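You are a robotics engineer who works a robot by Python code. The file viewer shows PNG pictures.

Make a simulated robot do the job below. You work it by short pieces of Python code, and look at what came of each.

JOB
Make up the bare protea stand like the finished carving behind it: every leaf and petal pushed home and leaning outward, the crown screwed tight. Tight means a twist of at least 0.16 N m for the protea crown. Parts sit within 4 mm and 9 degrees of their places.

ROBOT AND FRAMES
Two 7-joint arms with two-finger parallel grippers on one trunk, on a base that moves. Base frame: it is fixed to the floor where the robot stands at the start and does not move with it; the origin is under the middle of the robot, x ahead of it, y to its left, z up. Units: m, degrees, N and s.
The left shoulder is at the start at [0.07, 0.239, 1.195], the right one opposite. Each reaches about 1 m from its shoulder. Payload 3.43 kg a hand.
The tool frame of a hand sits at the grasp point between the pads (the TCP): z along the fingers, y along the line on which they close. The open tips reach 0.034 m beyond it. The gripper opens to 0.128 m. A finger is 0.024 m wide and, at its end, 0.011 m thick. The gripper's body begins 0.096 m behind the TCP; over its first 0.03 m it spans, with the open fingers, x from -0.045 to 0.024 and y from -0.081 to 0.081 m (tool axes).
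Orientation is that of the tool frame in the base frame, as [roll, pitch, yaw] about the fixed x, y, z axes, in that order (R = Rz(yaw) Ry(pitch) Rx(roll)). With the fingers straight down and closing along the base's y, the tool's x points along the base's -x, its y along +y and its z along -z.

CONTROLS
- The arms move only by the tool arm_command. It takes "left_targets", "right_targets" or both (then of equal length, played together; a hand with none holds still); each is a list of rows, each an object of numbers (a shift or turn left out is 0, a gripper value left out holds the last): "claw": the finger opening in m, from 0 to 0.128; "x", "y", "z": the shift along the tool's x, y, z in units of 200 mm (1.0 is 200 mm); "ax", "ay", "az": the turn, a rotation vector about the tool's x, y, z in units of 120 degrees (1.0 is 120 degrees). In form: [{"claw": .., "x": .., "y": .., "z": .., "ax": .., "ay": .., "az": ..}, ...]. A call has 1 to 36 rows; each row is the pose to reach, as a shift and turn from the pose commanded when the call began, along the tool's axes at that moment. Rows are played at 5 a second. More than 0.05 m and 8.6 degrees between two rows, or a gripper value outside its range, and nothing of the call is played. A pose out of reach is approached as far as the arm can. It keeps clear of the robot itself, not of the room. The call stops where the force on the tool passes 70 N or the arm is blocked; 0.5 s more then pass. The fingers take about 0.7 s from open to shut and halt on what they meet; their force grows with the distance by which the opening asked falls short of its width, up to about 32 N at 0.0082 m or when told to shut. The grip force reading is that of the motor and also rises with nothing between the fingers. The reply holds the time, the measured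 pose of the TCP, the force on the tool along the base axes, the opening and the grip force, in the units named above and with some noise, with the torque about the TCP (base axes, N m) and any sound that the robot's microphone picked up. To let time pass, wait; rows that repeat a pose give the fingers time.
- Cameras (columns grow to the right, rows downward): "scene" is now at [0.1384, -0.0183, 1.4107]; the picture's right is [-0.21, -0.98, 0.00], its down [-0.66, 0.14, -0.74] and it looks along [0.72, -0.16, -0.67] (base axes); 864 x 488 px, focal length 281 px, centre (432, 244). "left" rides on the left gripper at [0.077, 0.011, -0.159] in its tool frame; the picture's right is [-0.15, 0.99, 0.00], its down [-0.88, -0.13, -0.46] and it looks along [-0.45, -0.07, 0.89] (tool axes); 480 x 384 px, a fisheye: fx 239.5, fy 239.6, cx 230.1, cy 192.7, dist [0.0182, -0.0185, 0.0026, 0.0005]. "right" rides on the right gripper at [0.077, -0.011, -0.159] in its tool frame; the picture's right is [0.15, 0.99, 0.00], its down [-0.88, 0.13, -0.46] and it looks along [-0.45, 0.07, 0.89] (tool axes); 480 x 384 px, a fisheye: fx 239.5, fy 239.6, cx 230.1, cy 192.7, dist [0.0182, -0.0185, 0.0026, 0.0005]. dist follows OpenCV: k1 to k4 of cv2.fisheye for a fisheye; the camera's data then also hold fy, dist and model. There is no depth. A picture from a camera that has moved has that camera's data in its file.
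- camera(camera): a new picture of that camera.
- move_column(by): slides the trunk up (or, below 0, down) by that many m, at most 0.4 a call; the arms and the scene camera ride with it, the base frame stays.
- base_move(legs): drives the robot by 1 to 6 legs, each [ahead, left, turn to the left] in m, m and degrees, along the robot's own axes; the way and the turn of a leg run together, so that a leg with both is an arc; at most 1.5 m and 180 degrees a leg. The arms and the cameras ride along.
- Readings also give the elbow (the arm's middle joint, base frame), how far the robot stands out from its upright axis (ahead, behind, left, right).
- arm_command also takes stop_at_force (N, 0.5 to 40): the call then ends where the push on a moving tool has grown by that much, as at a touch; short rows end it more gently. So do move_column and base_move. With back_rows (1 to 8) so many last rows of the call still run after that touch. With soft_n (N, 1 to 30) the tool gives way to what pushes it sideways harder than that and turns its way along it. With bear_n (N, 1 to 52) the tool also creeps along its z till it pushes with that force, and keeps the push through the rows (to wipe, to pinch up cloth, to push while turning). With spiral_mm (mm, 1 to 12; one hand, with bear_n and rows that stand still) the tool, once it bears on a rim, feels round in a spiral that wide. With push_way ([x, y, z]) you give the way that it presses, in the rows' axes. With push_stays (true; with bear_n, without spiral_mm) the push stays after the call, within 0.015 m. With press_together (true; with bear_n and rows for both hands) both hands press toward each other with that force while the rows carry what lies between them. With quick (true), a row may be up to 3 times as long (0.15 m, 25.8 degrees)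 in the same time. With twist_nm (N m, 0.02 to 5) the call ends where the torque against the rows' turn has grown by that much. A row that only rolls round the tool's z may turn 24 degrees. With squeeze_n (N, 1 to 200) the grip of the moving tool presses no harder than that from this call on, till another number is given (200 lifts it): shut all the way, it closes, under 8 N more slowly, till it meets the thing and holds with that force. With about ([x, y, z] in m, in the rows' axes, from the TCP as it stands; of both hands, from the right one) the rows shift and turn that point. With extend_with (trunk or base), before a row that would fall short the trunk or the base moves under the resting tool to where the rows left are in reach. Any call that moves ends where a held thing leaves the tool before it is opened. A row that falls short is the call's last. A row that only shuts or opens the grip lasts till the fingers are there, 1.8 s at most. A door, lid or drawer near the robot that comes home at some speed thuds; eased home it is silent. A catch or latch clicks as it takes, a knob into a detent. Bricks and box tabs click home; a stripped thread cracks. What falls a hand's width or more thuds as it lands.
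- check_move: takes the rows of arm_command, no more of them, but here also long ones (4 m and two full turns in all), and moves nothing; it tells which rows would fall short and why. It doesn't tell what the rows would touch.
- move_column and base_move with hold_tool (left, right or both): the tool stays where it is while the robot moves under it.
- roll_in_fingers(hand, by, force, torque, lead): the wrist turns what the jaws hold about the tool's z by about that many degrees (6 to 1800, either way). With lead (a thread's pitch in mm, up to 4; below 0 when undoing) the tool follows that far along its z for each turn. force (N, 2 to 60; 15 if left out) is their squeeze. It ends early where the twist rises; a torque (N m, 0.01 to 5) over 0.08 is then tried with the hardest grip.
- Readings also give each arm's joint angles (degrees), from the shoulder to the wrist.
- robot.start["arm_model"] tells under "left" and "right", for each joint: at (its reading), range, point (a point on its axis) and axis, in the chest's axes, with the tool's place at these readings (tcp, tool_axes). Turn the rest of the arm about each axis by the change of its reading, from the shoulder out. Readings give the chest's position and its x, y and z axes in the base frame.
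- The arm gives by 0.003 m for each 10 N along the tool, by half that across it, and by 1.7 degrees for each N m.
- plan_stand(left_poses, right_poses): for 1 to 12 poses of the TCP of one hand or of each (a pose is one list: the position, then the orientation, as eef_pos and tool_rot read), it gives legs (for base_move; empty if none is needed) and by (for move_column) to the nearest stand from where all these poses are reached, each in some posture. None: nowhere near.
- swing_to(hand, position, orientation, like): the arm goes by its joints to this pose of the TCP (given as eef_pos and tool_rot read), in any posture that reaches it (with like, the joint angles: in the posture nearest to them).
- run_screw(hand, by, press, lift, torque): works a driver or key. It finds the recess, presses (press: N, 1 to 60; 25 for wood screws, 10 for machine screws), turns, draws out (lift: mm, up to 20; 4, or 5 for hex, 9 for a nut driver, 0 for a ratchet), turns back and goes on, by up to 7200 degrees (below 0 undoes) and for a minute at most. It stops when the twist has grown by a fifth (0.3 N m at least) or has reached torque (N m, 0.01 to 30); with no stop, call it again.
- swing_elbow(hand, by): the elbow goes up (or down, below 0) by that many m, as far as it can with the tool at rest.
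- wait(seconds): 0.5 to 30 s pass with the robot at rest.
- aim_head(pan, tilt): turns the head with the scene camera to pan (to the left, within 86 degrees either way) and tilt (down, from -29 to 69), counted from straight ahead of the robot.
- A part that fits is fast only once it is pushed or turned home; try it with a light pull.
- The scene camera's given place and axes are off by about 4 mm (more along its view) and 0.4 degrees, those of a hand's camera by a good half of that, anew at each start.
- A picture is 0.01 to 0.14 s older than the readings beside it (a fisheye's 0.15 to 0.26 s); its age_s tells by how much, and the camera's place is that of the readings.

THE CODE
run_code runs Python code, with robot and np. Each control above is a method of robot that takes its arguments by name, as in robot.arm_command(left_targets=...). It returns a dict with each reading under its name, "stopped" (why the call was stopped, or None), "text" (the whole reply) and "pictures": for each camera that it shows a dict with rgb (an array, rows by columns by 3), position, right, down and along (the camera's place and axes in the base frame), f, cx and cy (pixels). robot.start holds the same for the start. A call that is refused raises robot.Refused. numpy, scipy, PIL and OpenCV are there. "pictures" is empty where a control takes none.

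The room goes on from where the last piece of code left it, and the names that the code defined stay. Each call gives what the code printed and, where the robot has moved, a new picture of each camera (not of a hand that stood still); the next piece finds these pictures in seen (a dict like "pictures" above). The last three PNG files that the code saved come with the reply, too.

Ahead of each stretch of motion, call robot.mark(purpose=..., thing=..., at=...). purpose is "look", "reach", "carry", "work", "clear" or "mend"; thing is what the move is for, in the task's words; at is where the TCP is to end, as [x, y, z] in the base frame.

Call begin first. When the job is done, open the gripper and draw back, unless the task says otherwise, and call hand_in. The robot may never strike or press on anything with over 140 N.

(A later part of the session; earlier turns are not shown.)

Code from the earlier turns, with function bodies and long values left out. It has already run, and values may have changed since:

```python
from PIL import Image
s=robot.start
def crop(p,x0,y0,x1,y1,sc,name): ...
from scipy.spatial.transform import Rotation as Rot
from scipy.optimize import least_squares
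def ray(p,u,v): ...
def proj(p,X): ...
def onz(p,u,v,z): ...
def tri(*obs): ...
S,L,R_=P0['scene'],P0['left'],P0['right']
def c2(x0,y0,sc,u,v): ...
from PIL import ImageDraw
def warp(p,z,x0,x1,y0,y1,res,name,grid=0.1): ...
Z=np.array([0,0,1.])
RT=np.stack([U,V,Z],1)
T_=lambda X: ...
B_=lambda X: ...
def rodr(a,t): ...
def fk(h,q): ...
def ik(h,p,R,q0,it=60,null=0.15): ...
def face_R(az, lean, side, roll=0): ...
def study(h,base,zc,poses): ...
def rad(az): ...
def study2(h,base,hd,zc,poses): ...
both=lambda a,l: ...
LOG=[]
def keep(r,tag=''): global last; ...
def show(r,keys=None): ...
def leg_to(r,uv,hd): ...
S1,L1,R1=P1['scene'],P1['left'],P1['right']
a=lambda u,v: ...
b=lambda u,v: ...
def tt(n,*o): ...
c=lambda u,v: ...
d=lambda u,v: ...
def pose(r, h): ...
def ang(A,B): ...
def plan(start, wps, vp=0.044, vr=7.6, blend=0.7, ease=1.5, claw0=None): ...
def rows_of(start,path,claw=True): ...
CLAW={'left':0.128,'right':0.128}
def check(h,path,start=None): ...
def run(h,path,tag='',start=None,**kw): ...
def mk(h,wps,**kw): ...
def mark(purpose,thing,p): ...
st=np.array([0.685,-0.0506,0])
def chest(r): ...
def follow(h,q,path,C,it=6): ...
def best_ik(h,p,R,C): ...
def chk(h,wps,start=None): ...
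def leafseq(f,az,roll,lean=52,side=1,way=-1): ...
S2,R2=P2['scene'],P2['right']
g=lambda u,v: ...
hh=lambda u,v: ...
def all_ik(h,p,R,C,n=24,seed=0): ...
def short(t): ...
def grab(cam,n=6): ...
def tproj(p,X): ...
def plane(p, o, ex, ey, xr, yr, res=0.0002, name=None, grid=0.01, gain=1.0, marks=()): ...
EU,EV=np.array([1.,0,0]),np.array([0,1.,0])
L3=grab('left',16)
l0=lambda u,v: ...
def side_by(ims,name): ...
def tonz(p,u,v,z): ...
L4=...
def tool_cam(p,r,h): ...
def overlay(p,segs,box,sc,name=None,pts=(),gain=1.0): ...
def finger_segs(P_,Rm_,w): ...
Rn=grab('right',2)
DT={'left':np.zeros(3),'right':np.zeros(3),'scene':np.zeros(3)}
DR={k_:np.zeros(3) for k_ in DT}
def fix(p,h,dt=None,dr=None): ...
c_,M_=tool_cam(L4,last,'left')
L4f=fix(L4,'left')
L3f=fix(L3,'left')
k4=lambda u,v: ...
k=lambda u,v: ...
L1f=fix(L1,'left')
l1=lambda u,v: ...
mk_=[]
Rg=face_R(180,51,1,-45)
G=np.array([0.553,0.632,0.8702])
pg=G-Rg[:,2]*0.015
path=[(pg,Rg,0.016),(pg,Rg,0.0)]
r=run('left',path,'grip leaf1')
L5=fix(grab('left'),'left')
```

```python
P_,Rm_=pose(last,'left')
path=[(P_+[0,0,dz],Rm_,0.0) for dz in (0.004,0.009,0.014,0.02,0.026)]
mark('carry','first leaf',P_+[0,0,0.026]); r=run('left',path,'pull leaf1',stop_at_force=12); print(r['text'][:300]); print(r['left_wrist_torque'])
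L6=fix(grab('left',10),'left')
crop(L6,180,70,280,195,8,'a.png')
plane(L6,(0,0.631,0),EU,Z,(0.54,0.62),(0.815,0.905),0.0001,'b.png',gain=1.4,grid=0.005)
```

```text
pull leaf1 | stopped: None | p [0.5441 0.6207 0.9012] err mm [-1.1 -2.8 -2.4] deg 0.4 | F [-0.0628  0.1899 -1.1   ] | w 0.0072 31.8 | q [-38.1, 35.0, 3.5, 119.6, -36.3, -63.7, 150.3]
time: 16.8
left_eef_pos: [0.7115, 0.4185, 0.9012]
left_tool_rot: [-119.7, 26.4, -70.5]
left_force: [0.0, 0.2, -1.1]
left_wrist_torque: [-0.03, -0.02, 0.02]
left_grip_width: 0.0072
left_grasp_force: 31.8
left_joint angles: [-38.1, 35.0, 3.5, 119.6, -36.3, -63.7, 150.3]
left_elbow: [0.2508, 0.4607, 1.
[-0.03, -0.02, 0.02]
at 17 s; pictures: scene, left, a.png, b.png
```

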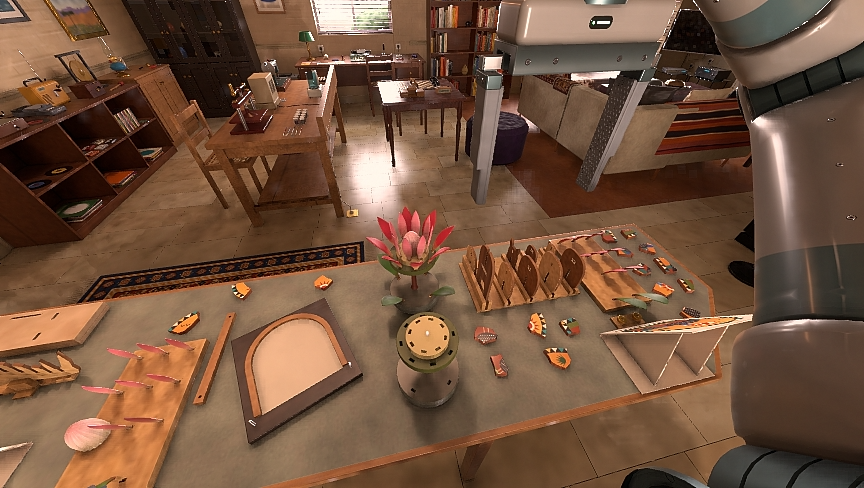

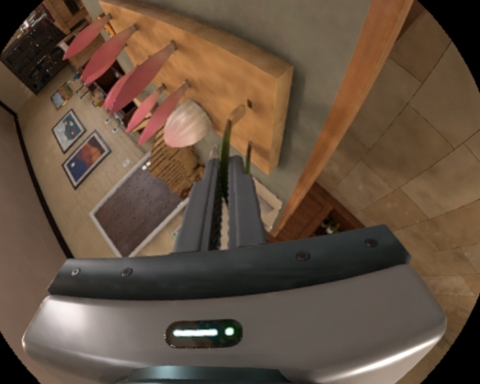

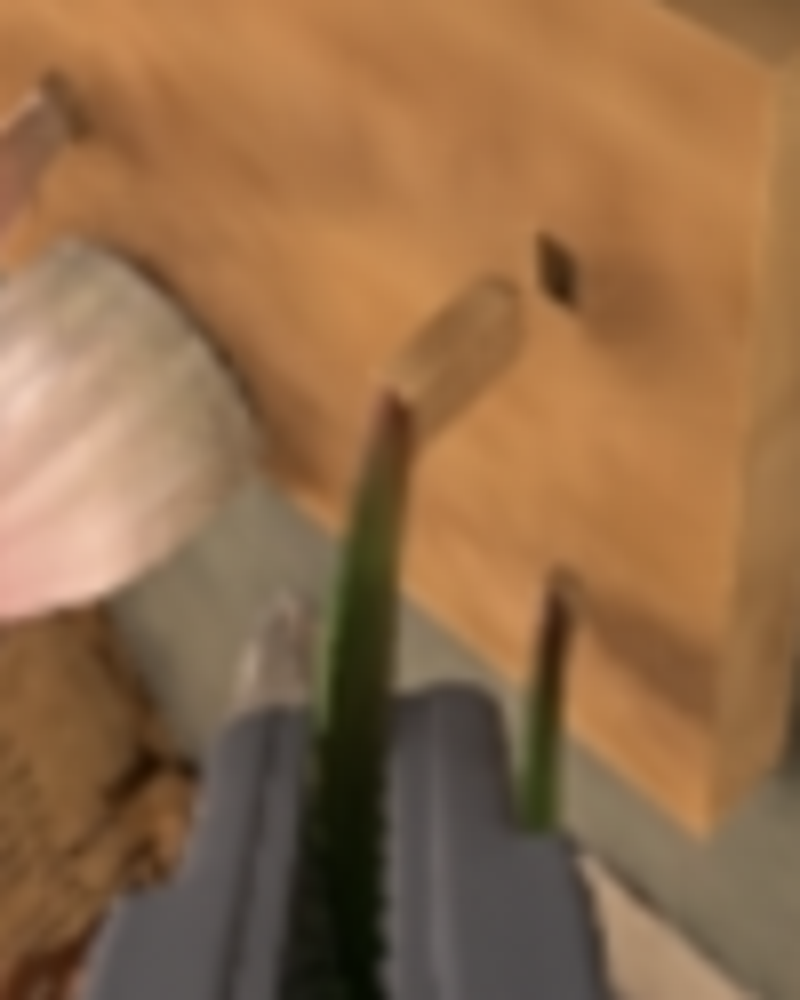

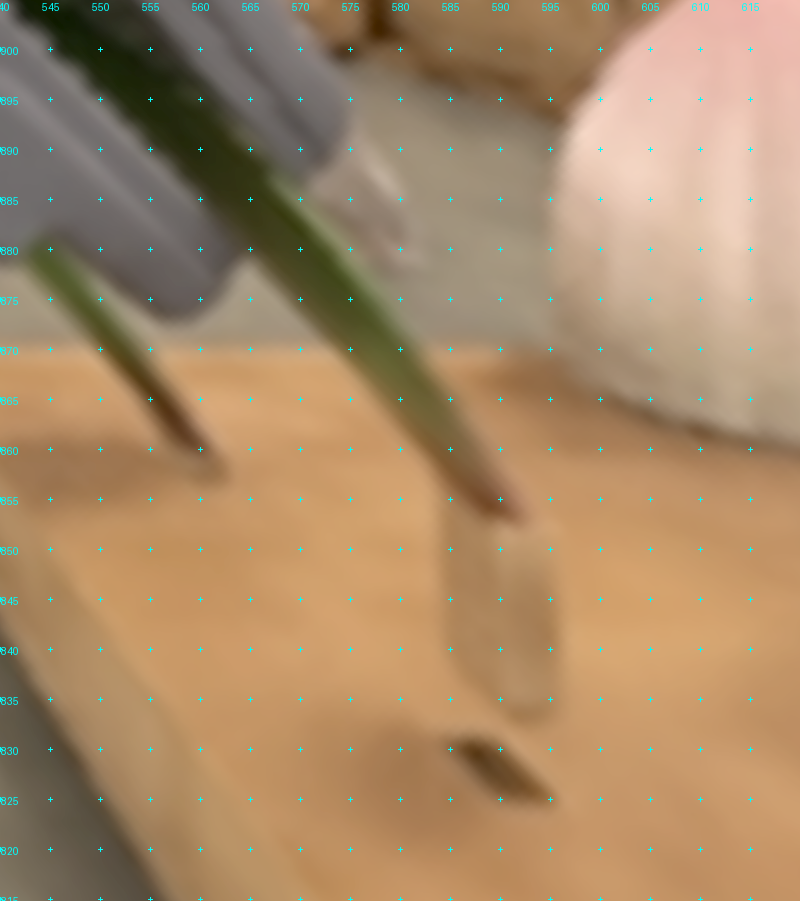

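```python
CT={'left':np.array([0.0763,0.0118+0.0029,-0.1595])}; CM={'left':np.mean([tool_cam(p,r_,'left')[1] for p,r_ in [(L1,LOG[0][1]),(L3,LOG[2][1]),(L4,LOG[3][1])]],0)}
CM['left']=Rot.from_matrix(CM['left']).as_matrix()
def cam_tool(p,h):   # tool pose (table frame) from a corrected picture's camera pose
    Rc=RT.T@np.stack([p['right'],p['down'],p['along']],1); Rt=Rc@CM[h].T
    return T_(p['position'])-Rt@CT[h],Rt
for p,r_ in [(L3f,LOG[2][1]),(L4f,LOG[3][1]),(L5,LOG[4][1]),(L6,LOG[5][1])]: print(cam_tool(p,'left')[0],pose(r_,'left')[0],ang(cam_tool(p,'left')[1],pose(r_,'left')[1]))
def tang_segs(tip,Rf,w=0.0105,t=0.004,Ln=0.017,ch=0.0012):
    # Rf columns: outward, tangent, up
    o=[]; c=lambda a,b,z:tip+Rf@np.array([a,b,z])
    sq=[(1,1),(1,-1),(-1,-1),(-1,1),(1,1)]
    o.append([c(a*(t/2-ch),b*(w/2-ch),0) for a,b in sq]); o.append([c(a*t/2,b*w/2,Ln) for a,b in sq])
    for a,b in sq[:4]: o.append([c(a*(t/2-ch),b*(w/2-ch),0),c(a*t/2,b*w/2,0.003),c(a*t/2,b*w/2,Ln)])
    return o
def slot_segs(c,az,w=0.0115,t=0.005): 
    return [[np.array(c)+rad(az)*a*t/2+rad(az+90)*b*w/2 for a,b in [(1,1),(1,-1),(-1,-1),(-1,1),(1,1)]]]
Rz=lambda az:rodr(Z,np.radians(az))
sl=tonz(L6,*c2(180,70,8,557,270),0.828); print(sl)
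i1=plane(L6,sl,-EV,EU,(-0.015,0.015),(-0.015,0.015),0.00005,None,grid=0.005)
i2=overlay(L6,tang_segs(np.array([0.590,0.6295,0.8365]),Rz(180))+slot_segs(sl,180),(220,92,262,132),15)
side_by([i1,i2],'a.png')
```

```text
[0.4801 0.5734 0.9357] [0.4798 0.5726 0.9359] 0.037809611933719345
[0.5465 0.6241 0.8815] [0.5472 0.623  0.8812] 0.029936877839986453
[0.5441 0.6231 0.8782] [0.5452 0.6235 0.8776] 0.21540152504972426
[0.5439 0.6216 0.902 ] [0.5441 0.6207 0.9012] 0.15942119116838718
[0.5898 0.6306 0.828 ]
at 17 s; pictures: a.png
```

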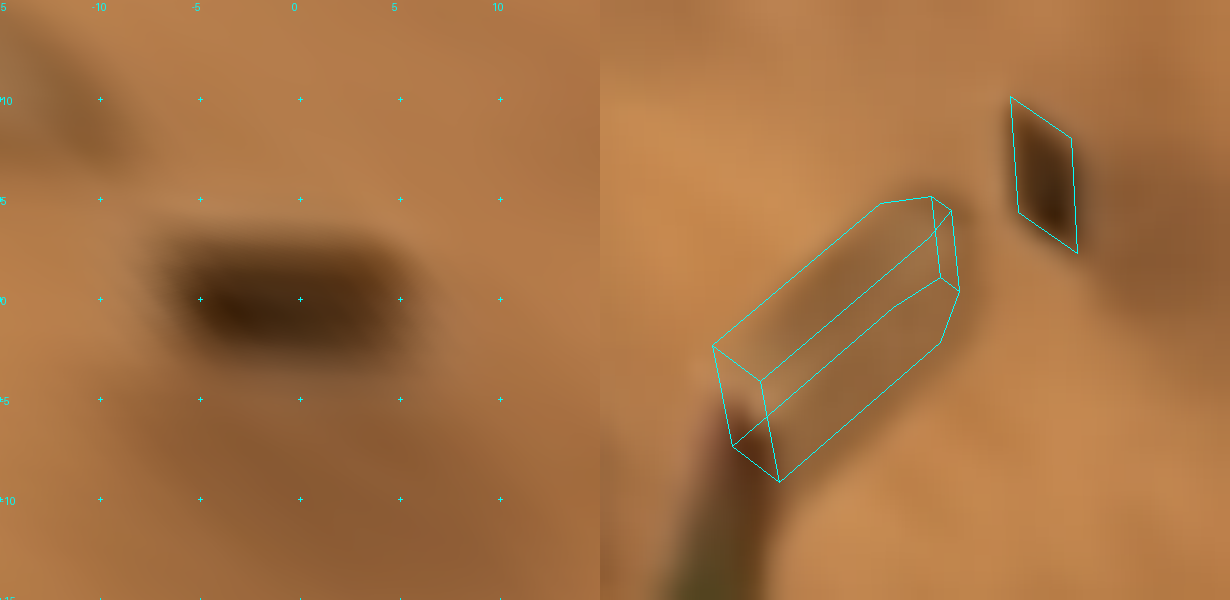

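```python
from scipy.spatial import cKDTree
def boxpts(lo,hi,step=0.006):
    g=[np.linspace(a,b,max(2,int(np.ceil((b-a)/step))+1)) for a,b in zip(lo,hi)]
    X=np.stack(np.meshgrid(*g,indexing='ij'),-1).reshape(-1,3)
    return X[np.any((X<=np.array(lo)+1e-9)|(X>=np.array(hi)-1e-9),1)]
def cylpts(c,r,z0,z1,step=0.004):
    o=[]
    for z in np.linspace(z0,z1,max(2,int((z1-z0)/step)+1)):
        a=np.linspace(0,2*np.pi,max(8,int(2*np.pi*r/step)),endpoint=False); o.append(np.c_[c[0]+r*np.cos(a),c[1]+r*np.sin(a),np.full(len(a),z)])
    for rr in np.arange(0,r,step):
        a=np.linspace(0,2*np.pi,max(1,int(2*np.pi*rr/step)),endpoint=False)
        for z in (z0,z1): o.append(np.c_[c[0]+rr*np.cos(a),c[1]+rr*np.sin(a),np.full(len(a),z)])
    return np.vstack(o)
PROF={'leaf':(np.array([[0,0],[.012,.016],[.024,.031],[.036,.043],[.048,.051],[.06,.059],[.075,.067],[.091,.072]]),0.036),
      'pink':(np.array([[0,0],[.007,.025],[.014,.05],[.02,.075],[.025,.101]]),0.026),
      'red':(np.array([[0,0],[.012,.025],[.027,.05],[.045,.073],[.066,.092]]),0.031)}
def partpts(kind,foot,az):
    pr,w=PROF[kind]; s_=np.r_[0,np.cumsum(np.linalg.norm(np.diff(pr,axis=0),axis=1))]; o=[]
    for t in np.linspace(0,1,40):
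        r_,z=np.interp(t*s_[-1],s_,pr[:,0]),np.interp(t*s_[-1],s_,pr[:,1]); hw=max(0.004*(1-t),w/2*np.sin(np.pi*t)**0.8)
        for b in np.linspace(-hw,hw,9): o.append(np.array(foot)+rad(az)*r_+rad(az+90)*b+[0,0,z])
    return np.array(o)
ZB,ZO,ZI=0.846,1.003,1.019
def standpts(c): return np.vstack([cylpts(c,0.083,0.81,ZB),cylpts(c,0.008,ZB,0.99),cylpts(c,0.072,ZO-0.018,ZO),cylpts(c,0.049,ZO,ZI),cylpts(c,0.003,ZI,ZI+0.014)])
def crownpts(c,z): return np.vstack([cylpts(c,r_,z+a,z+b) for r_,a,b in [(0.026,0,0.012),(0.029,0.012,0.04),(0.024,0.04,0.052),(0.016,0.052,0.063),(0.008,0.063,0.068)]])
mc=np.array([0.968,-0.06,0]); OB={}
OB['model']=np.vstack([standpts(mc),crownpts(mc,ZI)]+[partpts('leaf',mc+rad(a)*0.068+[0,0,ZB],a) for a in (45,135,225,315)]+[partpts('red',mc+rad(a)*0.062+[0,0,ZO],a) for a in range(0,360,45)]+[partpts('pink',mc+rad(a)*0.0417+[0,0,ZI],a) for a in np.arange(22.5,360,45)])
OB['stand']=standpts(st)
def card(v0,v1,u0,u1,z1):
    o=[]
    for v in np.arange(v0,v1,0.006):
        for t in np.linspace(0,1,50): o.append([u0+(u1-u0)*t,v,0.811+(z1-0.811)*t])
    return np.array(o)
OB['cardR']=card(-0.85,-0.595,0.69,0.535,1.078); OB['cardL']=card(0.885,1.3,0.72,0.55,1.1)
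OB['rack']=boxpts((0.77,-0.665,0.81),(1.04,-0.26,0.955),0.008); OB['animal']=boxpts((0.85,0.87,0.81),(0.96,1.3,1.0),0.008)
OB['boardL']=boxpts((0.559,0.578,0.81),(0.922,0.772,0.828),0.004); OB['boardR']=boxpts((0.75,-0.86,0.81),(1.115,-0.66,0.828),0.004)
PINK={'1a':(0.703,0.610),'1b':(0.7035,0.676),'2a':(0.796,0.6095),'2b':(0.796,0.675),'2c':(0.796,0.740),'3a':(0.890,0.609),'3b':(0.890,0.675),'3c':(0.890,0.740)}
for n,(u,v) in PINK.items(): OB['p'+n]=partpts('pink',(u,v,0.828),180)
OB['crown']=crownpts((0.69,0.742),0.83); OB['leaf2']=partpts('leaf',(0.591,0.713,0.828),180)
def handpts(h,w):
    sy=0.013 if h=='left' else -0.013; o={}
    o['finger']=np.vstack([boxpts((-.012,w/2,0.0),(.012,w/2+.011,.034),.003),boxpts((-.012,-w/2-.011,0.0),(.012,-w/2,.034),.003),boxpts((-.012,w/2,-.096),(.012,w/2+.018,0.0),.004),boxpts((-.012,-w/2-.018,-.096),(.012,-w/2,0.0),.004)])
    o['body']=np.vstack([boxpts((-.045,-.081,-.126),(.024,.081,-.096),.008),boxpts((-.047,-.081,-.17),(.032,.081,-.126),.01)])
    o['cam']=boxpts((.05,sy-.025,-.205),(.112,sy+.025,-.148),.008)
    o['wrist']=cylpts((0,0),0.052,-0.29,-0.17,0.012)
    return o
_tree={}
def clearance(h,path,skip=(),held=None,q0=None,top=4):
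    res={}
    for n,X in OB.items():
        if n in skip: continue
        if n not in _tree or _tree[n][0] is not X: _tree[n]=(X,cKDTree(X))
    for i,(p,R,c) in enumerate(path):
        hp=handpts(h,max(c if c is not None else CLAW[h],0.006))
        if held is not None: hp['held']=held
        for pn,X in hp.items():
            W=p+X@R.T
            on=(W[:,0]>0.485)&(W[:,0]<1.13)
            if on.any():
                dz=W[on,2].min()-0.811
                if dz<res.get(('table',pn),(9,))[0]: res[('table',pn)]=(dz,i)
            for n in OB:
                if n in skip: continue
                dd=_tree[n][1].query(W,distance_upper_bound=0.06)[0].min()
                if dd<res.get((n,pn),(9,))[0]: res[(n,pn)]=(dd,i)
    return ' | '.join('%s-%s %.0f@%d'%(k_[0],k_[1],v[0]*1000,v[1]+1) for k_,v in sorted(res.items(),key=lambda kv:kv[1][0])[:top])
pt,Rt=cam_tool(L6,'left'); tip=np.array([0.590,0.6300,0.8355])
HELD=dict(tip=Rt.T@(tip-pt),Rf=Rt.T@Rz(180)); HELD['pts']=(partpts('leaf',tip+[0,0,0.018],180)-pt)@Rt; print(HELD['tip'])
def tool_for(tip,az,H=None):
    H=H or HELD; R=Rz(az)@H['Rf'].T; return np.array(tip)-R@H['tip'],R
slot=st+rad(45)*0.068+[0,0,ZB]
wps=[(*tool_for((0.585,0.60,0.88),175),0),(*tool_for((0.66,0.38,0.92),130),0),(*tool_for(slot+rad(75)*0.14+[0,0,0.05],70),0),(*tool_for(slot+rad(60)*0.03+[0,0,0.025],45),0)]
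path=mk('left',wps); print(len(path),check('left',path)); print(clearance('left',path,held=HELD['pts'],top=8))
```

```text
[0.0488 0.0229 0.061 ]
20 every row is in reach
boardL-held 36@1 | stand-held 45@20 | leaf2-finger 52@1 | table-held 53@1 | boardL-finger 53@1 | model-finger 59@19 | table-finger 70@1 | table-cam 88@1
at 17 s; pictures: scene
```

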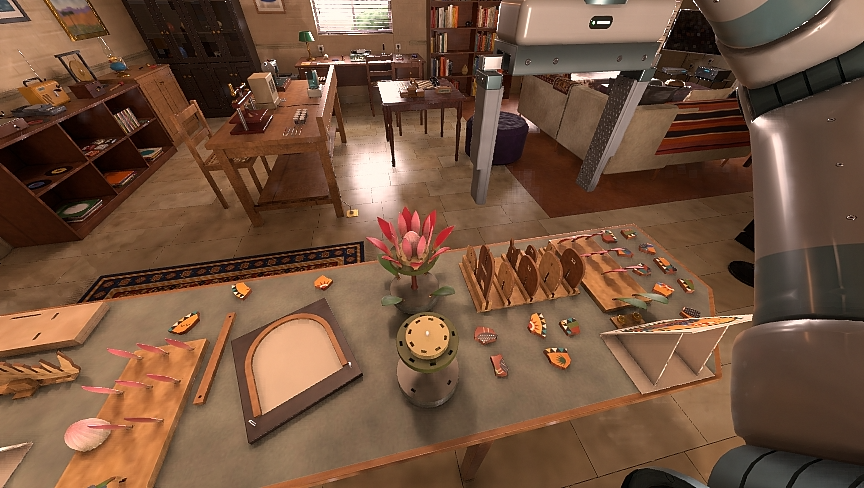

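```python
mark('carry','first leaf',tool_for(slot-[0,0,0.017],45)[0]); r=run('left',path,'carry leaf1')
L7=fix(grab('left',10),'left'); pt,Rt=cam_tool(L7,'left'); print(pt)
def held_segs(p,h,H=None):
    H=H or HELD; pt,Rt=cam_tool(p,h); return tang_segs(pt+Rt@H['tip'],Rt@H['Rf'],Ln=0.018)
def stand_segs(c,yaw=0,rings='boi'):
    o=[]
    for key,rr,z,azs in [('b',RB,ZB,(45,135,225,315)),('o',RO,ZO,range(0,360,45)),('i',RI,ZI,np.arange(22.5,360,45))]:
        if key in rings:
            for a in azs: o+=slot_segs(np.array([c[0],c[1],z])+rad(a+yaw)*rr,a+yaw)
    return o
RB,RO,RI=0.068,0.062,0.0417
overlay(L7,held_segs(L7,'left')+stand_segs(st,rings='b'),(150,10,330,150),6,'a.png',gain=1.5)
```

```text
carry leaf1 | stopped: None | p [0.774  0.0633 0.9407] err mm [-0.8  1.3  3.2] deg 0.3 | F [0.0007 0.3162 0.3   ] | w 0.0072 32.1 | q [72.6, 35.7, -121.4, 92.8, 22.0, 17.8, 99.5]
[0.7736 0.0626 0.9426]
at 21 s; pictures: scene, left, a.png
```

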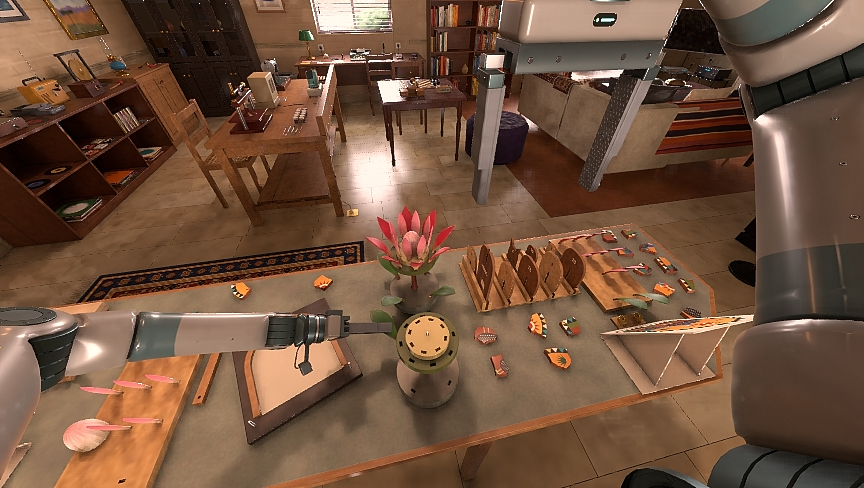

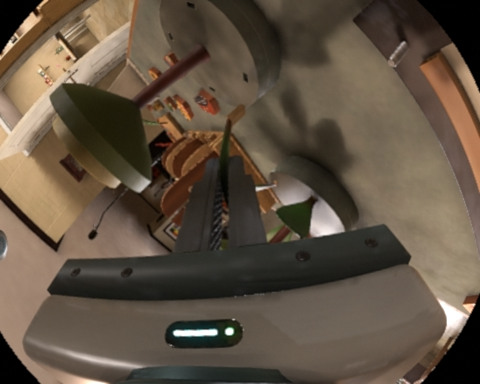

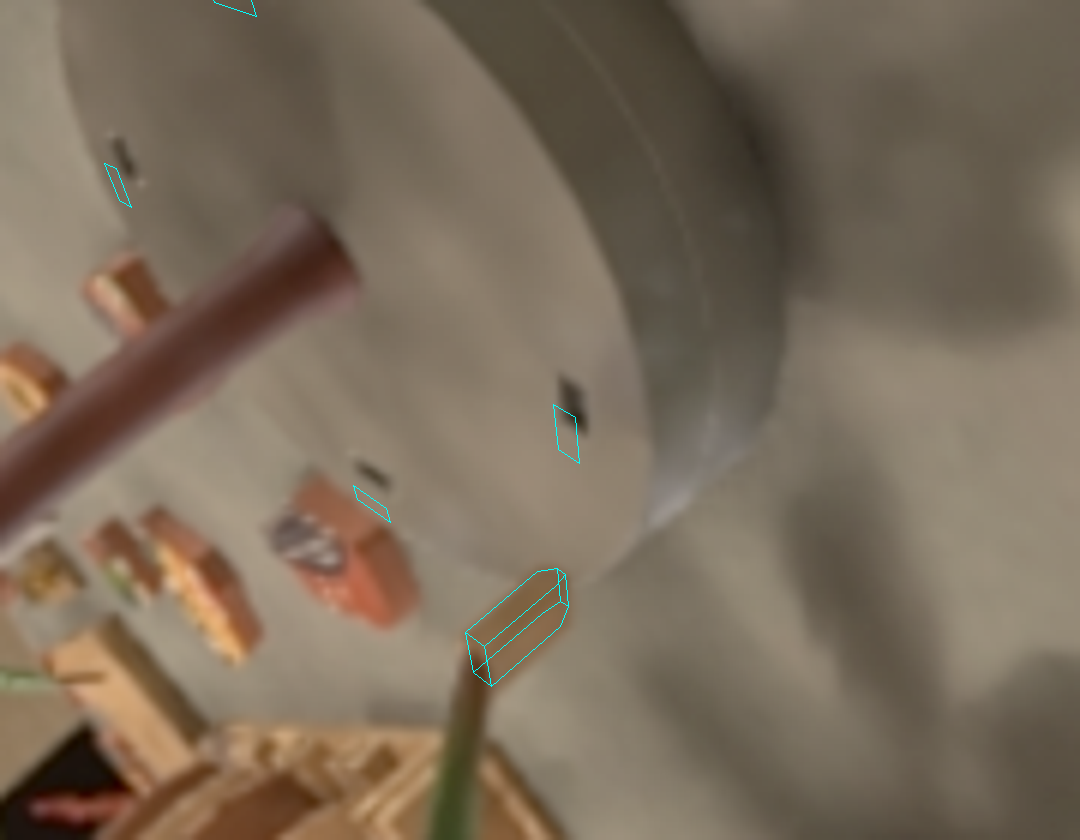

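```python
from scipy import ndimage as ndi
def blob(p,uv,rad_=6,minc=0.18):
    g=p['rgb'].astype(float)@[0.4,0.45,0.15]; u0,v0=int(round(uv[0])),int(round(uv[1])); R0=rad_+4
    if u0-R0<0 or v0-R0<0 or u0+R0>=g.shape[1] or v0+R0>=g.shape[0]: return None
    w=g[v0-R0:v0+R0+1,u0-R0:u0+R0+1]; k_=2*max(3,rad_-1)+1
    bg=ndi.grey_closing(ndi.gaussian_filter(w,0.5),size=(k_,k_)); dk=np.clip((bg-w)/np.maximum(bg,1),0,1)
    yy,xx=np.mgrid[-R0:R0+1,-R0:R0+1]; near=np.hypot(xx-(uv[0]-u0),yy-(uv[1]-v0))<=rad_*0.7
    pk=np.unravel_index(np.argmax(ndi.gaussian_filter(dk,0.7)*near),dk.shape); m=dk[pk]
    if m<minc: return None
    lab,_=ndi.label(dk>0.4*m); M=ndi.binary_dilation(lab==lab[pk]); W=np.clip(dk-0.15*m,0,0.55*m)*M
    return np.array([u0+(W*xx).sum()/W.sum(),v0+(W*yy).sum()/W.sum()])
def unfix(p,h): return fix(p,h,dt=-DT[h],dr=np.zeros(3))
PICS={'S0':(S,'scene',0),'L0':(L,'left',0),'R0':(R_,'right',0),'S1':(S1,'scene',1),'L1':(L1,'left',1),'R1':(R1,'right',1),'S2':(S2,'scene',1),'R2':(R2,'right',1),
      'L3':(L3,'left',1),'L4':(L4,'left',1),'L6':(unfix(L6,'left'),'left',1),'L7':(unfix(L7,'left'),'left',1),'S7':(grab('scene',4),'scene',1),'R7':(grab('right',8),'right',1)}
SM=np.array([0.685,-0.0506,0,RB,RO,RI,ZB,ZO,ZI])
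def slotpos(name,m=None):
    m=SM if m is None else m; k_='boi'.index(name[0]); a=float(name[1:])
    return np.array([m[0],m[1],m[6+k_]])+rad(a+m[2])*m[3+k_]
SLOTS=['b%g'%a for a in (45,135,225,315)]+['o%g'%a for a in range(0,360,45)]+['i%g'%a for a in np.arange(22.5,360,45)]
OBS=[]
def visible(p,name,m=None):
    m=SM if m is None else m; X=slotpos(name,m); c=T_(p['position'])
    if c[2]<X[2]+0.03: return False
    for z,r_ in [(m[8],0.053),(m[7],0.078),(m[7]-0.015,0.078)]:
        if z>X[2]+0.003 and c[2]>z:
            q=X+(c-X)*(z-X[2])/(c[2]-X[2])
            if np.hypot(*(q[:2]-m[:2]))<r_: return False
    return True
ims=[]
for n,off in [('S0',(1.5,-1)),('L0',(0,0)),('R0',(0,0)),('S1',(0,0)),('L1',(0,0)),('R1',(0,0)),('S2',(0,0)),('R2',(0,0)),('S7',(0,0)),('R7',(0,0)),('L7',(0.5,-4.7))]:
    p,h,_=PICS[n]; pf=fix(p,h); found=[]
    for sn in SLOTS:
        if not visible(pf,sn): continue
        uv=tproj(pf,slotpos(sn))+off
        if n=='R0' and uv[1]>240: continue
        if n=='R1' and uv[0]>300 and uv[1]>160: continue
        if n=='S0' and uv[1]<207 and uv[0]<490: continue
        q=blob(p,uv,5 if n=='L7' else 4)
        if q is not None: OBS.append((n,sn,q,0.3)); found.append(q)
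    found=np.array(found); c_=found.mean(0); hw=max(np.abs(found-c_).max()+10,30); box=[int(c_[0]-hw),int(c_[1]-hw),int(c_[0]+hw),int(c_[1]+hw)]
    sc=330/(box[2]-box[0]); im=overlay(p,[],box,sc,gain=1.3); d_=ImageDraw.Draw(im)
    for q in found: x_,y_=(q-box[:2]+0.5)*sc; d_.ellipse([x_-2,y_-2,x_+2,y_+2],outline=(0,255,255))
    d_.text((2,2),n); ims.append(im)
def sheet(ims,name,cols=4):
    w=max(i.width for i in ims); h=max(i.height for i in ims); o=Image.new('RGB',(w*min(cols,len(ims)),h*((len(ims)-1)//cols+1)))
    for j,i in enumerate(ims): o.paste(i,(w*(j%cols),h*(j//cols)))
    o.save(name)
sheet(ims,'a.png')
```

```text
at 21 s; pictures: a.png
```

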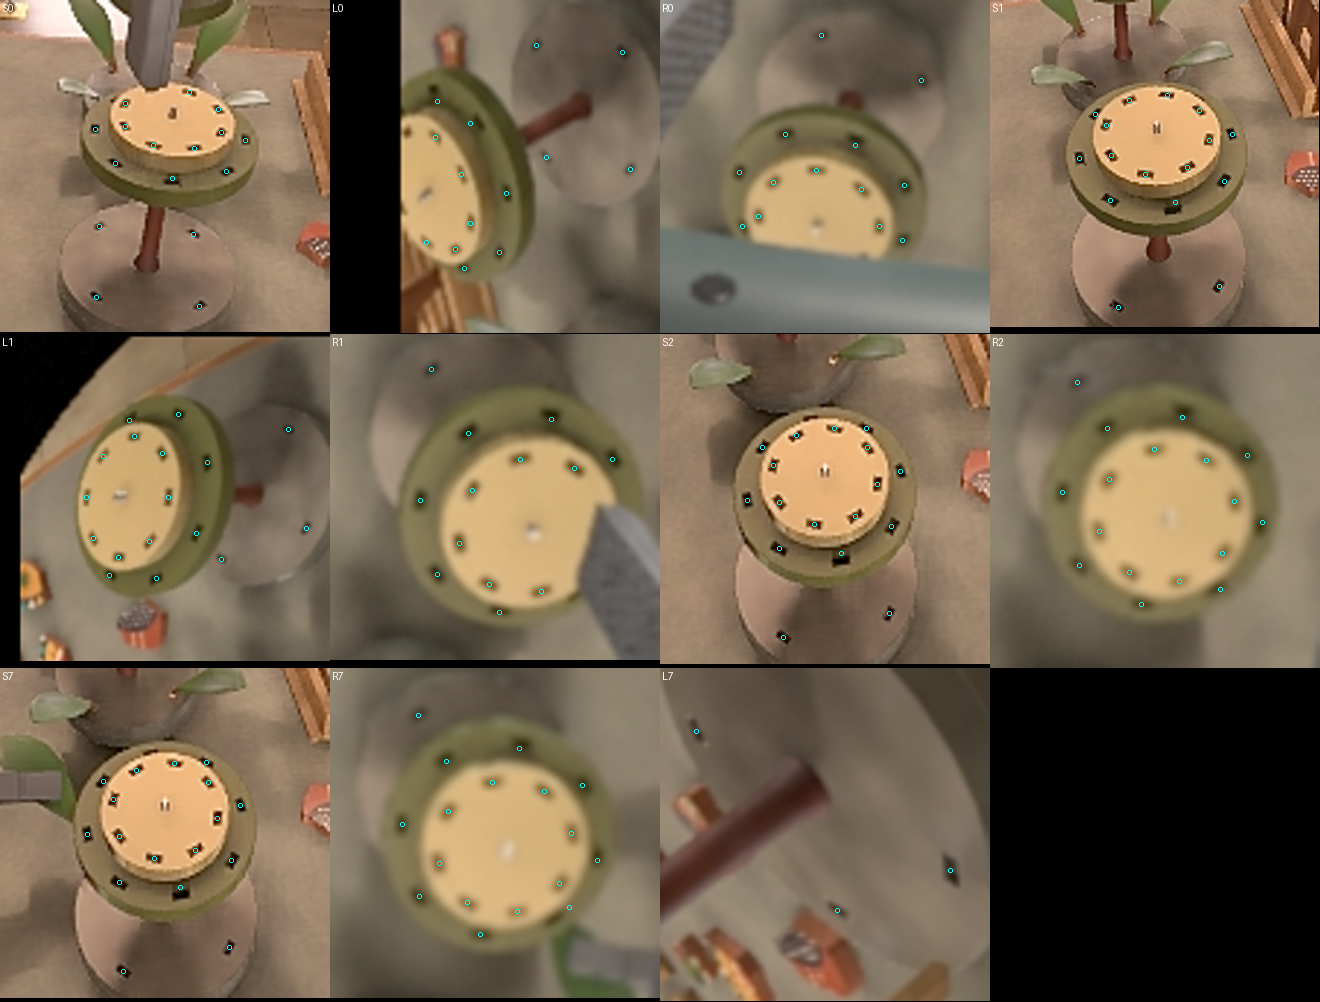

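```python
def add(n,pt_,x0,y0,sc,u,v,sg=0.5): OBS.append((n,pt_,np.array(c2(x0,y0,sc,u,v)),sg))
for pt_,a3,a4,a1 in [('cornerN',(765,332),(557,177),None),('cornerF',(62,65),None,(143,838)),('t1a',(163,507),None,(355,122)),('t1b',(262,637),None,(505,162)),('t2c',(197,609),None,(660,470)),('f1b',(448,388),(116,168),(329,259)),('f1a',(388,240),None,(183,237)),('f2a',(228,170),None,(205,495)),('f3a',(108,127),None,(208,762)),('ruler',(253,14),None,(19,351))]:
    if a3: add('L3',pt_,90,0,5,*a3)
    if a4: add('L4',pt_,150,60,5,*a4)
    if a1: add('L1',pt_,350,0,7,*a1)
add('L0','cornerN',240,90,5,332,187); add('L0','ruler',240,90,5,157,522); add('S0','ruler',140,160,5,740,407); add('S0','cornerN',140,160,5,503,625)
add('S1','ruler',0,270,5,736,462); add('S1','cornerN',0,270,5,288,1030); add('S1','cornerF',0,270,5,811,147); add('S1','t1a',0,270,5,152,565); add('S0','t1a',140,160,5,486,335)
add('L6','cornerN',180,70,8,765,75)
# fingers (tool frame points seen by the hand cameras)
CT0={'left':np.mean([tool_cam(PICS[n][0],r_,'left')[0] for n,r_ in [('L0',s),('L1',LOG[0][1]),('L3',LOG[2][1]),('L4',LOG[3][1]),('L6',LOG[5][1]),('L7',LOG[6][1])]],0),
     'right':np.mean([tool_cam(PICS[n][0],r_,'right')[0] for n,r_ in [('R0',s),('R1',LOG[0][1]),('R2',LOG[1][1]),('R7',LOG[6][1])]],0)}
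CM0={'left':CM['left'].copy(),'right':Rot.from_matrix(np.mean([tool_cam(PICS[n][0],r_,'right')[1] for n,r_ in [('R0',s),('R1',LOG[0][1]),('R2',LOG[1][1]),('R7',LOG[6][1])]],0)).as_matrix()}
print(CT0)
def toolpic(h):
    p=dict(PICS['L0' if h=='left' else 'R0'][0]); p['position']=CT0[h]; p['right'],p['down'],p['along']=CM0[h].T; return p
# mean column of the two pads' back corners
FING={'left':[(np.array([[-.012,-.064,.034],[-.012,.064,.034]]),np.mean([c2(90,120,4,274,290),c2(90,120,4,842,212)],0)),(np.array([[.012,-.0123,.034],[.012,.0123,.034]]),np.mean([c2(170,130,7,272,203),c2(170,130,7,485,172)],0))],
      'right':[(np.array([[-.012,-.064,.034],[-.012,.064,.034]]),np.mean([c2(90,120,4,273,205),c2(90,120,4,844,275)],0)),(np.array([[.012,-.064,.034],[.012,.064,.034]]),np.mean([c2(90,120,4,276,112),c2(90,120,4,868,187)],0))]}
def BA(fixed_pics=(),verbose=True,sp=0.0007,sr=0.08):
    global SM,FREE,PN
    pics=[n for n in PICS if any(o[0]==n for o in OBS)]; free=sorted({o[1] for o in OBS if o[1] not in SLOTS}); groups=sorted({PICS[n][2] for n in pics}-{1})
    X0=[]
    for f_ in free:
        ob=[(fix(PICS[o[0]][0],PICS[o[0]][1]),*o[2]) for o in OBS if o[1]==f_]; X0.append(T_(tri(*ob)[0]))
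    cams=['left','right','scene']; byp={n:[o for o in OBS if o[0]==n] for n in pics}
    x0=np.r_[SM,np.concatenate([np.r_[DT[c],DR[c]] for c in cams]),np.zeros(3*len(groups)),np.zeros(6*len(pics)),np.ravel(X0)]
    def unpack(x):
        i=27; g_=x[i:i+3*len(groups)].reshape(-1,3); i+=3*len(groups); pn=x[i:i+6*len(pics)].reshape(-1,6); i+=6*len(pics)
        return x[:9],dict(zip(cams,x[9:27].reshape(3,6))),dict(zip(groups,g_)),dict(zip(pics,pn)),dict(zip(free,x[i:].reshape(-1,3)))
    def res(x,detail=False):
        m,cm,g_,pn,fp=unpack(x); o=[]; det={}
        for n in pics:
            p,h,gr=PICS[n]; q=fix(p,h,cm[h][:3]+pn[n][:3],cm[h][3:]+pn[n][3:])
            X=np.array([slotpos(ob[1],m) if ob[1] in SLOTS else fp[ob[1]] for ob in byp[n]])
            if gr!=1: X=(X-st)@rodr(Z,g_[gr][2]).T+st+[g_[gr][0],g_[gr][1],0]
            e=tproj(q,X)-np.array([ob[2] for ob in byp[n]]); det[n]=e; e=e/np.array([ob[3] for ob in byp[n]])[:,None]
            nr=np.linalg.norm(e,axis=1,keepdims=True)+1e-9; o.append((e*np.sqrt(4*np.log1p(nr**2/4))/nr).ravel())
            o.append(pn[n][:3]/sp); o.append(pn[n][3:]/np.radians(sr))
        for c in cams: o.append(cm[c][:3]/(0.004 if c=='scene' else 0.0025)); o.append(cm[c][3:]/np.radians(0.4 if c=='scene' else 0.25))
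        for gr in groups: o.append(g_[gr]/[0.004,0.004,0.005])
        for h in FING:
            for X,uv in FING[h]: o.append((proj(fix(toolpic(h),h,cm[h][:3],cm[h][3:]),X).mean(0)-uv)/[0.6,1.5])
        return det if detail else np.concatenate(o)
    sol=least_squares(res,x0,x_scale=np.r_[[1e-3,1e-3,0.3],np.full(len(x0)-3,1e-3)],max_nfev=25)
    m,cm,g_,pn,fp=unpack(sol.x); SM=m.copy(); FREE=fp; PN=pn
    for c in cams: DT[c]=cm[c][:3].copy(); DR[c]=cm[c][3:].copy()
    for h in ('left','right'): CT[h]=CT0[h]+CM0[h]@DT[h]; CM[h]=CM0[h]@Rot.from_rotvec(DR[h]).as_matrix()
    if verbose:
        sd=np.sqrt(np.diag(np.linalg.inv(sol.jac.T@sol.jac)))
        print('stand',m,'\n  sd',sd[:9]); print({c:(np.round(cm[c][:3]*1000,1),np.round(np.degrees(cm[c][3:]),2)) for c in cams}); print(g_)
        det=res(sol.x,True)
        for n in pics: print(n,len(det[n]),'med %.2f max %.2f'%(np.median(np.linalg.norm(det[n],axis=1)),np.linalg.norm(det[n],axis=1).max()),np.round(pn[n][:3]*1000,1),np.round(np.degrees(pn[n][3:]),2))
        print(fp)
BA()
```

```text
{'left': array([ 0.076 ,  0.0117, -0.1597]), 'right': array([ 0.0763, -0.0116, -0.1598])}
stand [ 0.6838 -0.0524 -0.6264  0.0681  0.0627  0.042   0.8401  1.0006  1.0171] 
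  sd [0.0007 0.0007 0.1169 0.0002 0.0002 0.0001 0.0009 0.0008 0.0008]
{'left': (array([ 3.2, -0.1, -0.9]), array([-0.25,  0.04,  0.18])), 'right': (array([-1.8,  0.8,  0.2]), array([-0.09,  0.09,  0.1 ])), 'scene': (array([ 1.5, -0.5, -1.9]), array([-0.15,  0.17, -0.09]))}
{0: array([ 0.0009, -0.0007,  0.0027])}
S0 19 med 0.16 max 1.39 [-0.  -0.1 -0.4] [ 0.01 -0.03 -0.01]
L0 16 med 0.23 max 3.58 [-0.2  0.5  0.5] [-0.03 -0.01 -0.02]
R0 13 med 0.18 max 1.93 [ 0.3 -0.5  0.1] [ 0.04  0.03 -0.01]
S1 20 med 0.13 max 3.40 [-0.1  0.1  0.2] [-0.02  0.02  0.01]
L1 26 med 0.16 max 1.09 [ 0.  -0.7 -0.9] [ 0.04 -0.02  0.03]
R1 13 med 0.18 max 1.28 [ 0.1 -0.5 -0. ] [ 0.04  0.02 -0.01]
S2 17 med 0.11 max 2.49 [0.1 0.  0.1] [0.   0.01 0.  ]
R2 17 med 0.27 max 1.41 [-0.   0.6  0. ] [-0.08  0.01  0.02]
L3 10 med 0.26 max 0.90 [-0.5  0.1  0.1] [ 0.   -0.02 -0.01]
L4 2 med 0.31 max 0.42 [-0.7 -0.6 -0.3] [ 0.02 -0.03 -0.02]
L6 1 med 0.92 max 0.92 [1.2 0.5 0. ] [-0.02  0.04  0.03]
L7 3 med 0.18 max 0.19 [0.5 0.3 0.4] [-0.04  0.05  0.01]
S7 17 med 0.13 max 2.50 [ 0.1 -0.   0.1] [ 0.    0.01 -0.01]
R7 17 med 0.20 max 4.51 [-0.1  0.1 -0.1] [ 0.01 -0.02  0.01]
{'cornerF': array([0.9232, 0.5882, 0.8206]), 'cornerN': array([0.5632, 0.5872, 0.8218]), 'f1a': array([0.7048, 0.6158, 0.8247]), 'f1b': array([0.7057, 0.6831, 0.8236]), 'f2a': array([0.7986, 0.6151, 0.8241]), 'f3a': array([0.895 , 0.6143, 0.8246]), 'ruler': array([0.7502, 0.5472, 0.8154]), 't1a': array([0.6778, 0.6167, 0.9276]), 't1b': array([0.6794, 0.6835, 0.9276]), 't2c': array([0.7746, 0.7488, 0.9276])}
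at 21 s; pictures: none, as the robot has not moved
```

```python
OBS.append(('L6','ls1',blob(PICS['L6'][0],c2(180,70,8,557,270),6),0.25)); OBS.append(('S7','ls1',blob(PICS['S7'][0],(122,481),4),0.3))
print(OBS[-2:]); add('L4','ls1',150,60,5,421,293,1.0)
BA(verbose=False); print(SM,FREE['ls1'],FREE['cornerN'])
def pic(n):
    p,h,_=PICS[n]; pn=PN.get(n,np.zeros(6)); return fix(p,h,DT[h]+pn[:3],DR[h]+pn[3:])
def sync():
    global st,RB,RO,RI,ZB,ZO,ZI
    st=np.array([SM[0],SM[1],0]); RB,RO,RI,ZB,ZO,ZI=SM[3:]
sync()
L6=pic('L6'); L7=pic('L7'); sl=FREE['ls1']
# tenon tip: same pixel as before, at the slot's v less the 1 mm spring-back
uv=tproj(fix(PICS['L6'][0],'left',CM0['left'].T@np.array([0,0.0029,0]),np.zeros(3)),np.array([0.590,0.6300,0.8355])); o_,d_=ray(L6,*uv); o_,d_=T_(o_),T_(d_)
tip=o_+d_*(sl[1]-0.0007-o_[1])/d_[1]; print(tip)
pt,Rt=cam_tool(L6,'left'); HELD=dict(tip=Rt.T@(tip-pt),Rf=Rt.T@Rz(180)); HELD['pts']=(partpts('leaf',tip+[0,0,0.018],180)-pt)@Rt; print(HELD['tip'])
i1=overlay(L7,held_segs(L7,'left')+stand_segs(st,SM[2],rings='b'),(215,65,265,130),12,gain=1.5)
pt,Rt=cam_tool(L7,'left'); print(pt+Rt@HELD['tip'],slotpos('b45'),pt,pose(last,'left')[0])
S7=pic('S7'); i2=overlay(S7,tang_segs(pt+Rt@HELD['tip'],Rt@HELD['Rf']),(370,305,420,370),12,gain=1.5)
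side_by([i1,i2],'a.png')
```

```text
[('L6', 'ls1', array([249.3686, 103.701 ]), 0.25), ('S7', 'ls1', None, 0.3)]
Traceback (most recent call last):
  File "code34", line 4, in <module>
    BA(verbose=False); print(SM,FREE['ls1'],FREE['cornerN'])
    ~~^^^^^^^^^^^^^^^
  File "code33", line 25, in BA
    ob=[(fix(PICS[o[0]][0],PICS[o[0]][1]),*o[2]) for o in OBS if o[1]==f_]; X0.append(T_(tri(*ob)[0]))
        ^^^^^^^^^^^^^^^^^^^^^^^^^^^^^^^^^^^^^^^^
TypeError: Value after * must be an iterable, not NoneType
at 21 s; pictures: none, as the robot has not moved
```

```python
OBS[:]=[o for o in OBS if o[2] is not None]
q=blob(dict(rgb=np.pad(PICS['S7'][0]['rgb'],((0,12),(0,0),(0,0)),mode='edge')),(122,481),4); print(q); OBS.append(('S7','ls1',q,0.3))
BA(verbose=False); print(SM,FREE['ls1'],FREE['cornerN'])
def pic(n):
    p,h,_=PICS[n]; pn=PN.get(n,np.zeros(6)); return fix(p,h,DT[h]+pn[:3],DR[h]+pn[3:])
def sync():
    global st,RB,RO,RI,ZB,ZO,ZI
    st=np.array([SM[0],SM[1],0]); RB,RO,RI,ZB,ZO,ZI=SM[3:]
sync()
L6=pic('L6'); L7=pic('L7'); sl=FREE['ls1']
uv=tproj(fix(PICS['L6'][0],'left',CM0['left'].T@np.array([0,0.0029,0]),np.zeros(3)),np.array([0.590,0.6300,0.8355])); o_,d_=ray(L6,*uv); o_,d_=T_(o_),T_(d_)
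tip=o_+d_*(sl[1]-0.0007-o_[1])/d_[1]; print(tip)
pt,Rt=cam_tool(L6,'left'); HELD=dict(tip=Rt.T@(tip-pt),Rf=Rt.T@Rz(180)); HELD['pts']=(partpts('leaf',tip+[0,0,0.018],180)-pt)@Rt; print(HELD['tip'])
i1=overlay(L7,held_segs(L7,'left')+stand_segs(st,SM[2],rings='b'),(215,65,265,130),12,gain=1.5)
pt,Rt=cam_tool(L7,'left'); print(pt+Rt@HELD['tip'],slotpos('b45'),pt,pose(last,'left')[0])
S7=pic('S7'); i2=overlay(S7,tang_segs(pt+Rt@HELD['tip'],Rt@HELD['Rf']),(370,305,420,370),12,gain=1.5)
side_by([i1,i2],'a.png')
```

```text
[121.3957 480.7073]
[ 0.6836 -0.0524 -0.5749  0.0681  0.0627  0.042   0.84    1.0005  1.017 ] [0.5932 0.6408 0.8229] [0.5627 0.587  0.8215]
[0.5939 0.6401 0.8306]
[0.0461 0.0238 0.0724]
[0.7517 0.0138 0.871 ] [ 0.7323 -0.0047  0.84  ] [0.7743 0.0626 0.9421] [0.774  0.0633 0.9407]
at 21 s; pictures: a.png
```

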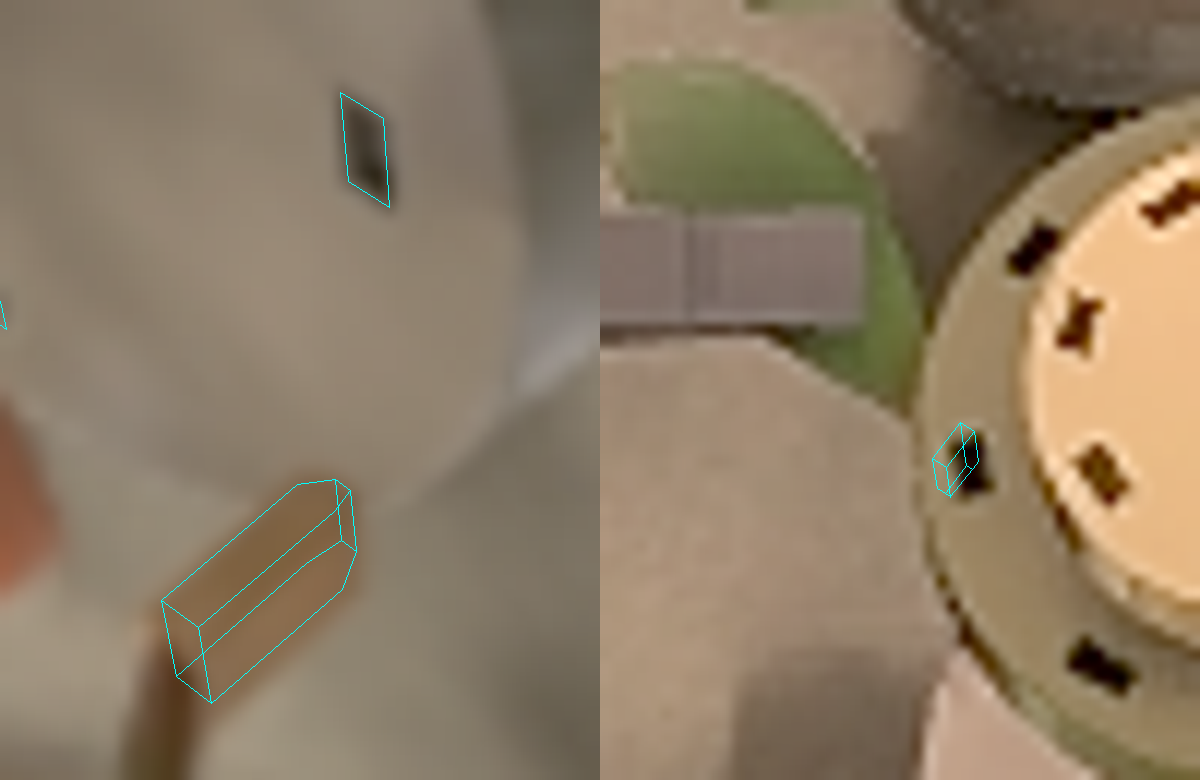

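```python
slot=slotpos('b45'); az=45+SM[2]
cur=cam_tool(L7,'left')
path=plan(cur,[(*tool_for(slot+[0,0,0.016]+rad(45)*0.004,az),0),(*tool_for(slot+[0,0,0.005],az),0)],vp=0.02,claw0=0,blend=0.3)
print(len(path)); r=run('left',path,'hover leaf1',start=cur)
NP=[7]
def look(h,n=8):
    NP[0]+=1; nm=h[0].upper()+str(NP[0]); PICS[nm]=(grab(h,n),h,GROUP); return nm,fix(PICS[nm][0],h)
GROUP=1
def lineup(p,h,sn,H=None,q=None,name='a.png',R0=22):
    H=H or HELD; pt,Rt=cam_tool(p,h); tip=pt+Rt@H['tip']; slot=slotpos(sn); az=float(sn[1:])+SM[2]
    uv=tproj(p,slot); q=blob(p,uv,5) if q is None else q
    seen_=tonz(p,*q,slot[2]) if q is not None else slot
    F=Rz(az); print('slot seen - model (out,tan) mm',np.round(F.T@(seen_-slot)*1000,1)[:2],'| tip - slot seen (out,tan,up)',np.round(F.T@(tip-seen_)*1000,1),'| tilt',np.round(np.degrees(Rot.from_matrix(F.T@Rt@H['Rf']).as_rotvec()),1))
    c_=(uv+tproj(p,tip+[0,0,0.01]))/2; box=[int(c_[0]-R0),int(c_[1]-R0),int(c_[0]+R0),int(c_[1]+R0)]
    side_by([overlay(p,[],box,600/2/R0,gain=1.5),overlay(p,held_segs(p,h,H)+slot_segs(seen_,az),box,600/2/R0,gain=1.5)],name)
    return seen_,q
nm,L8=look('left'); seen_,q=lineup(L8,'left','b45')
```

```text
4
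hover leaf1 | stopped: None | p [0.7557 0.0442 0.9151] err mm [ 0.4  0.5 -1. ] deg 0.3 | F [-0.2198  0.6646 -0.3   ] | w 0.0072 31.8 | q [67.7, 34.3, -118.6, 92.3, 22.0, 15.3, 96.7]
slot seen - model (out,tan) mm [-0.9  1.1] | tip - slot seen (out,tan,up) [-1.4 -2.5  4.4] | tilt [-0.   0.2  0.2]
at 23 s; pictures: scene, left, a.png
```

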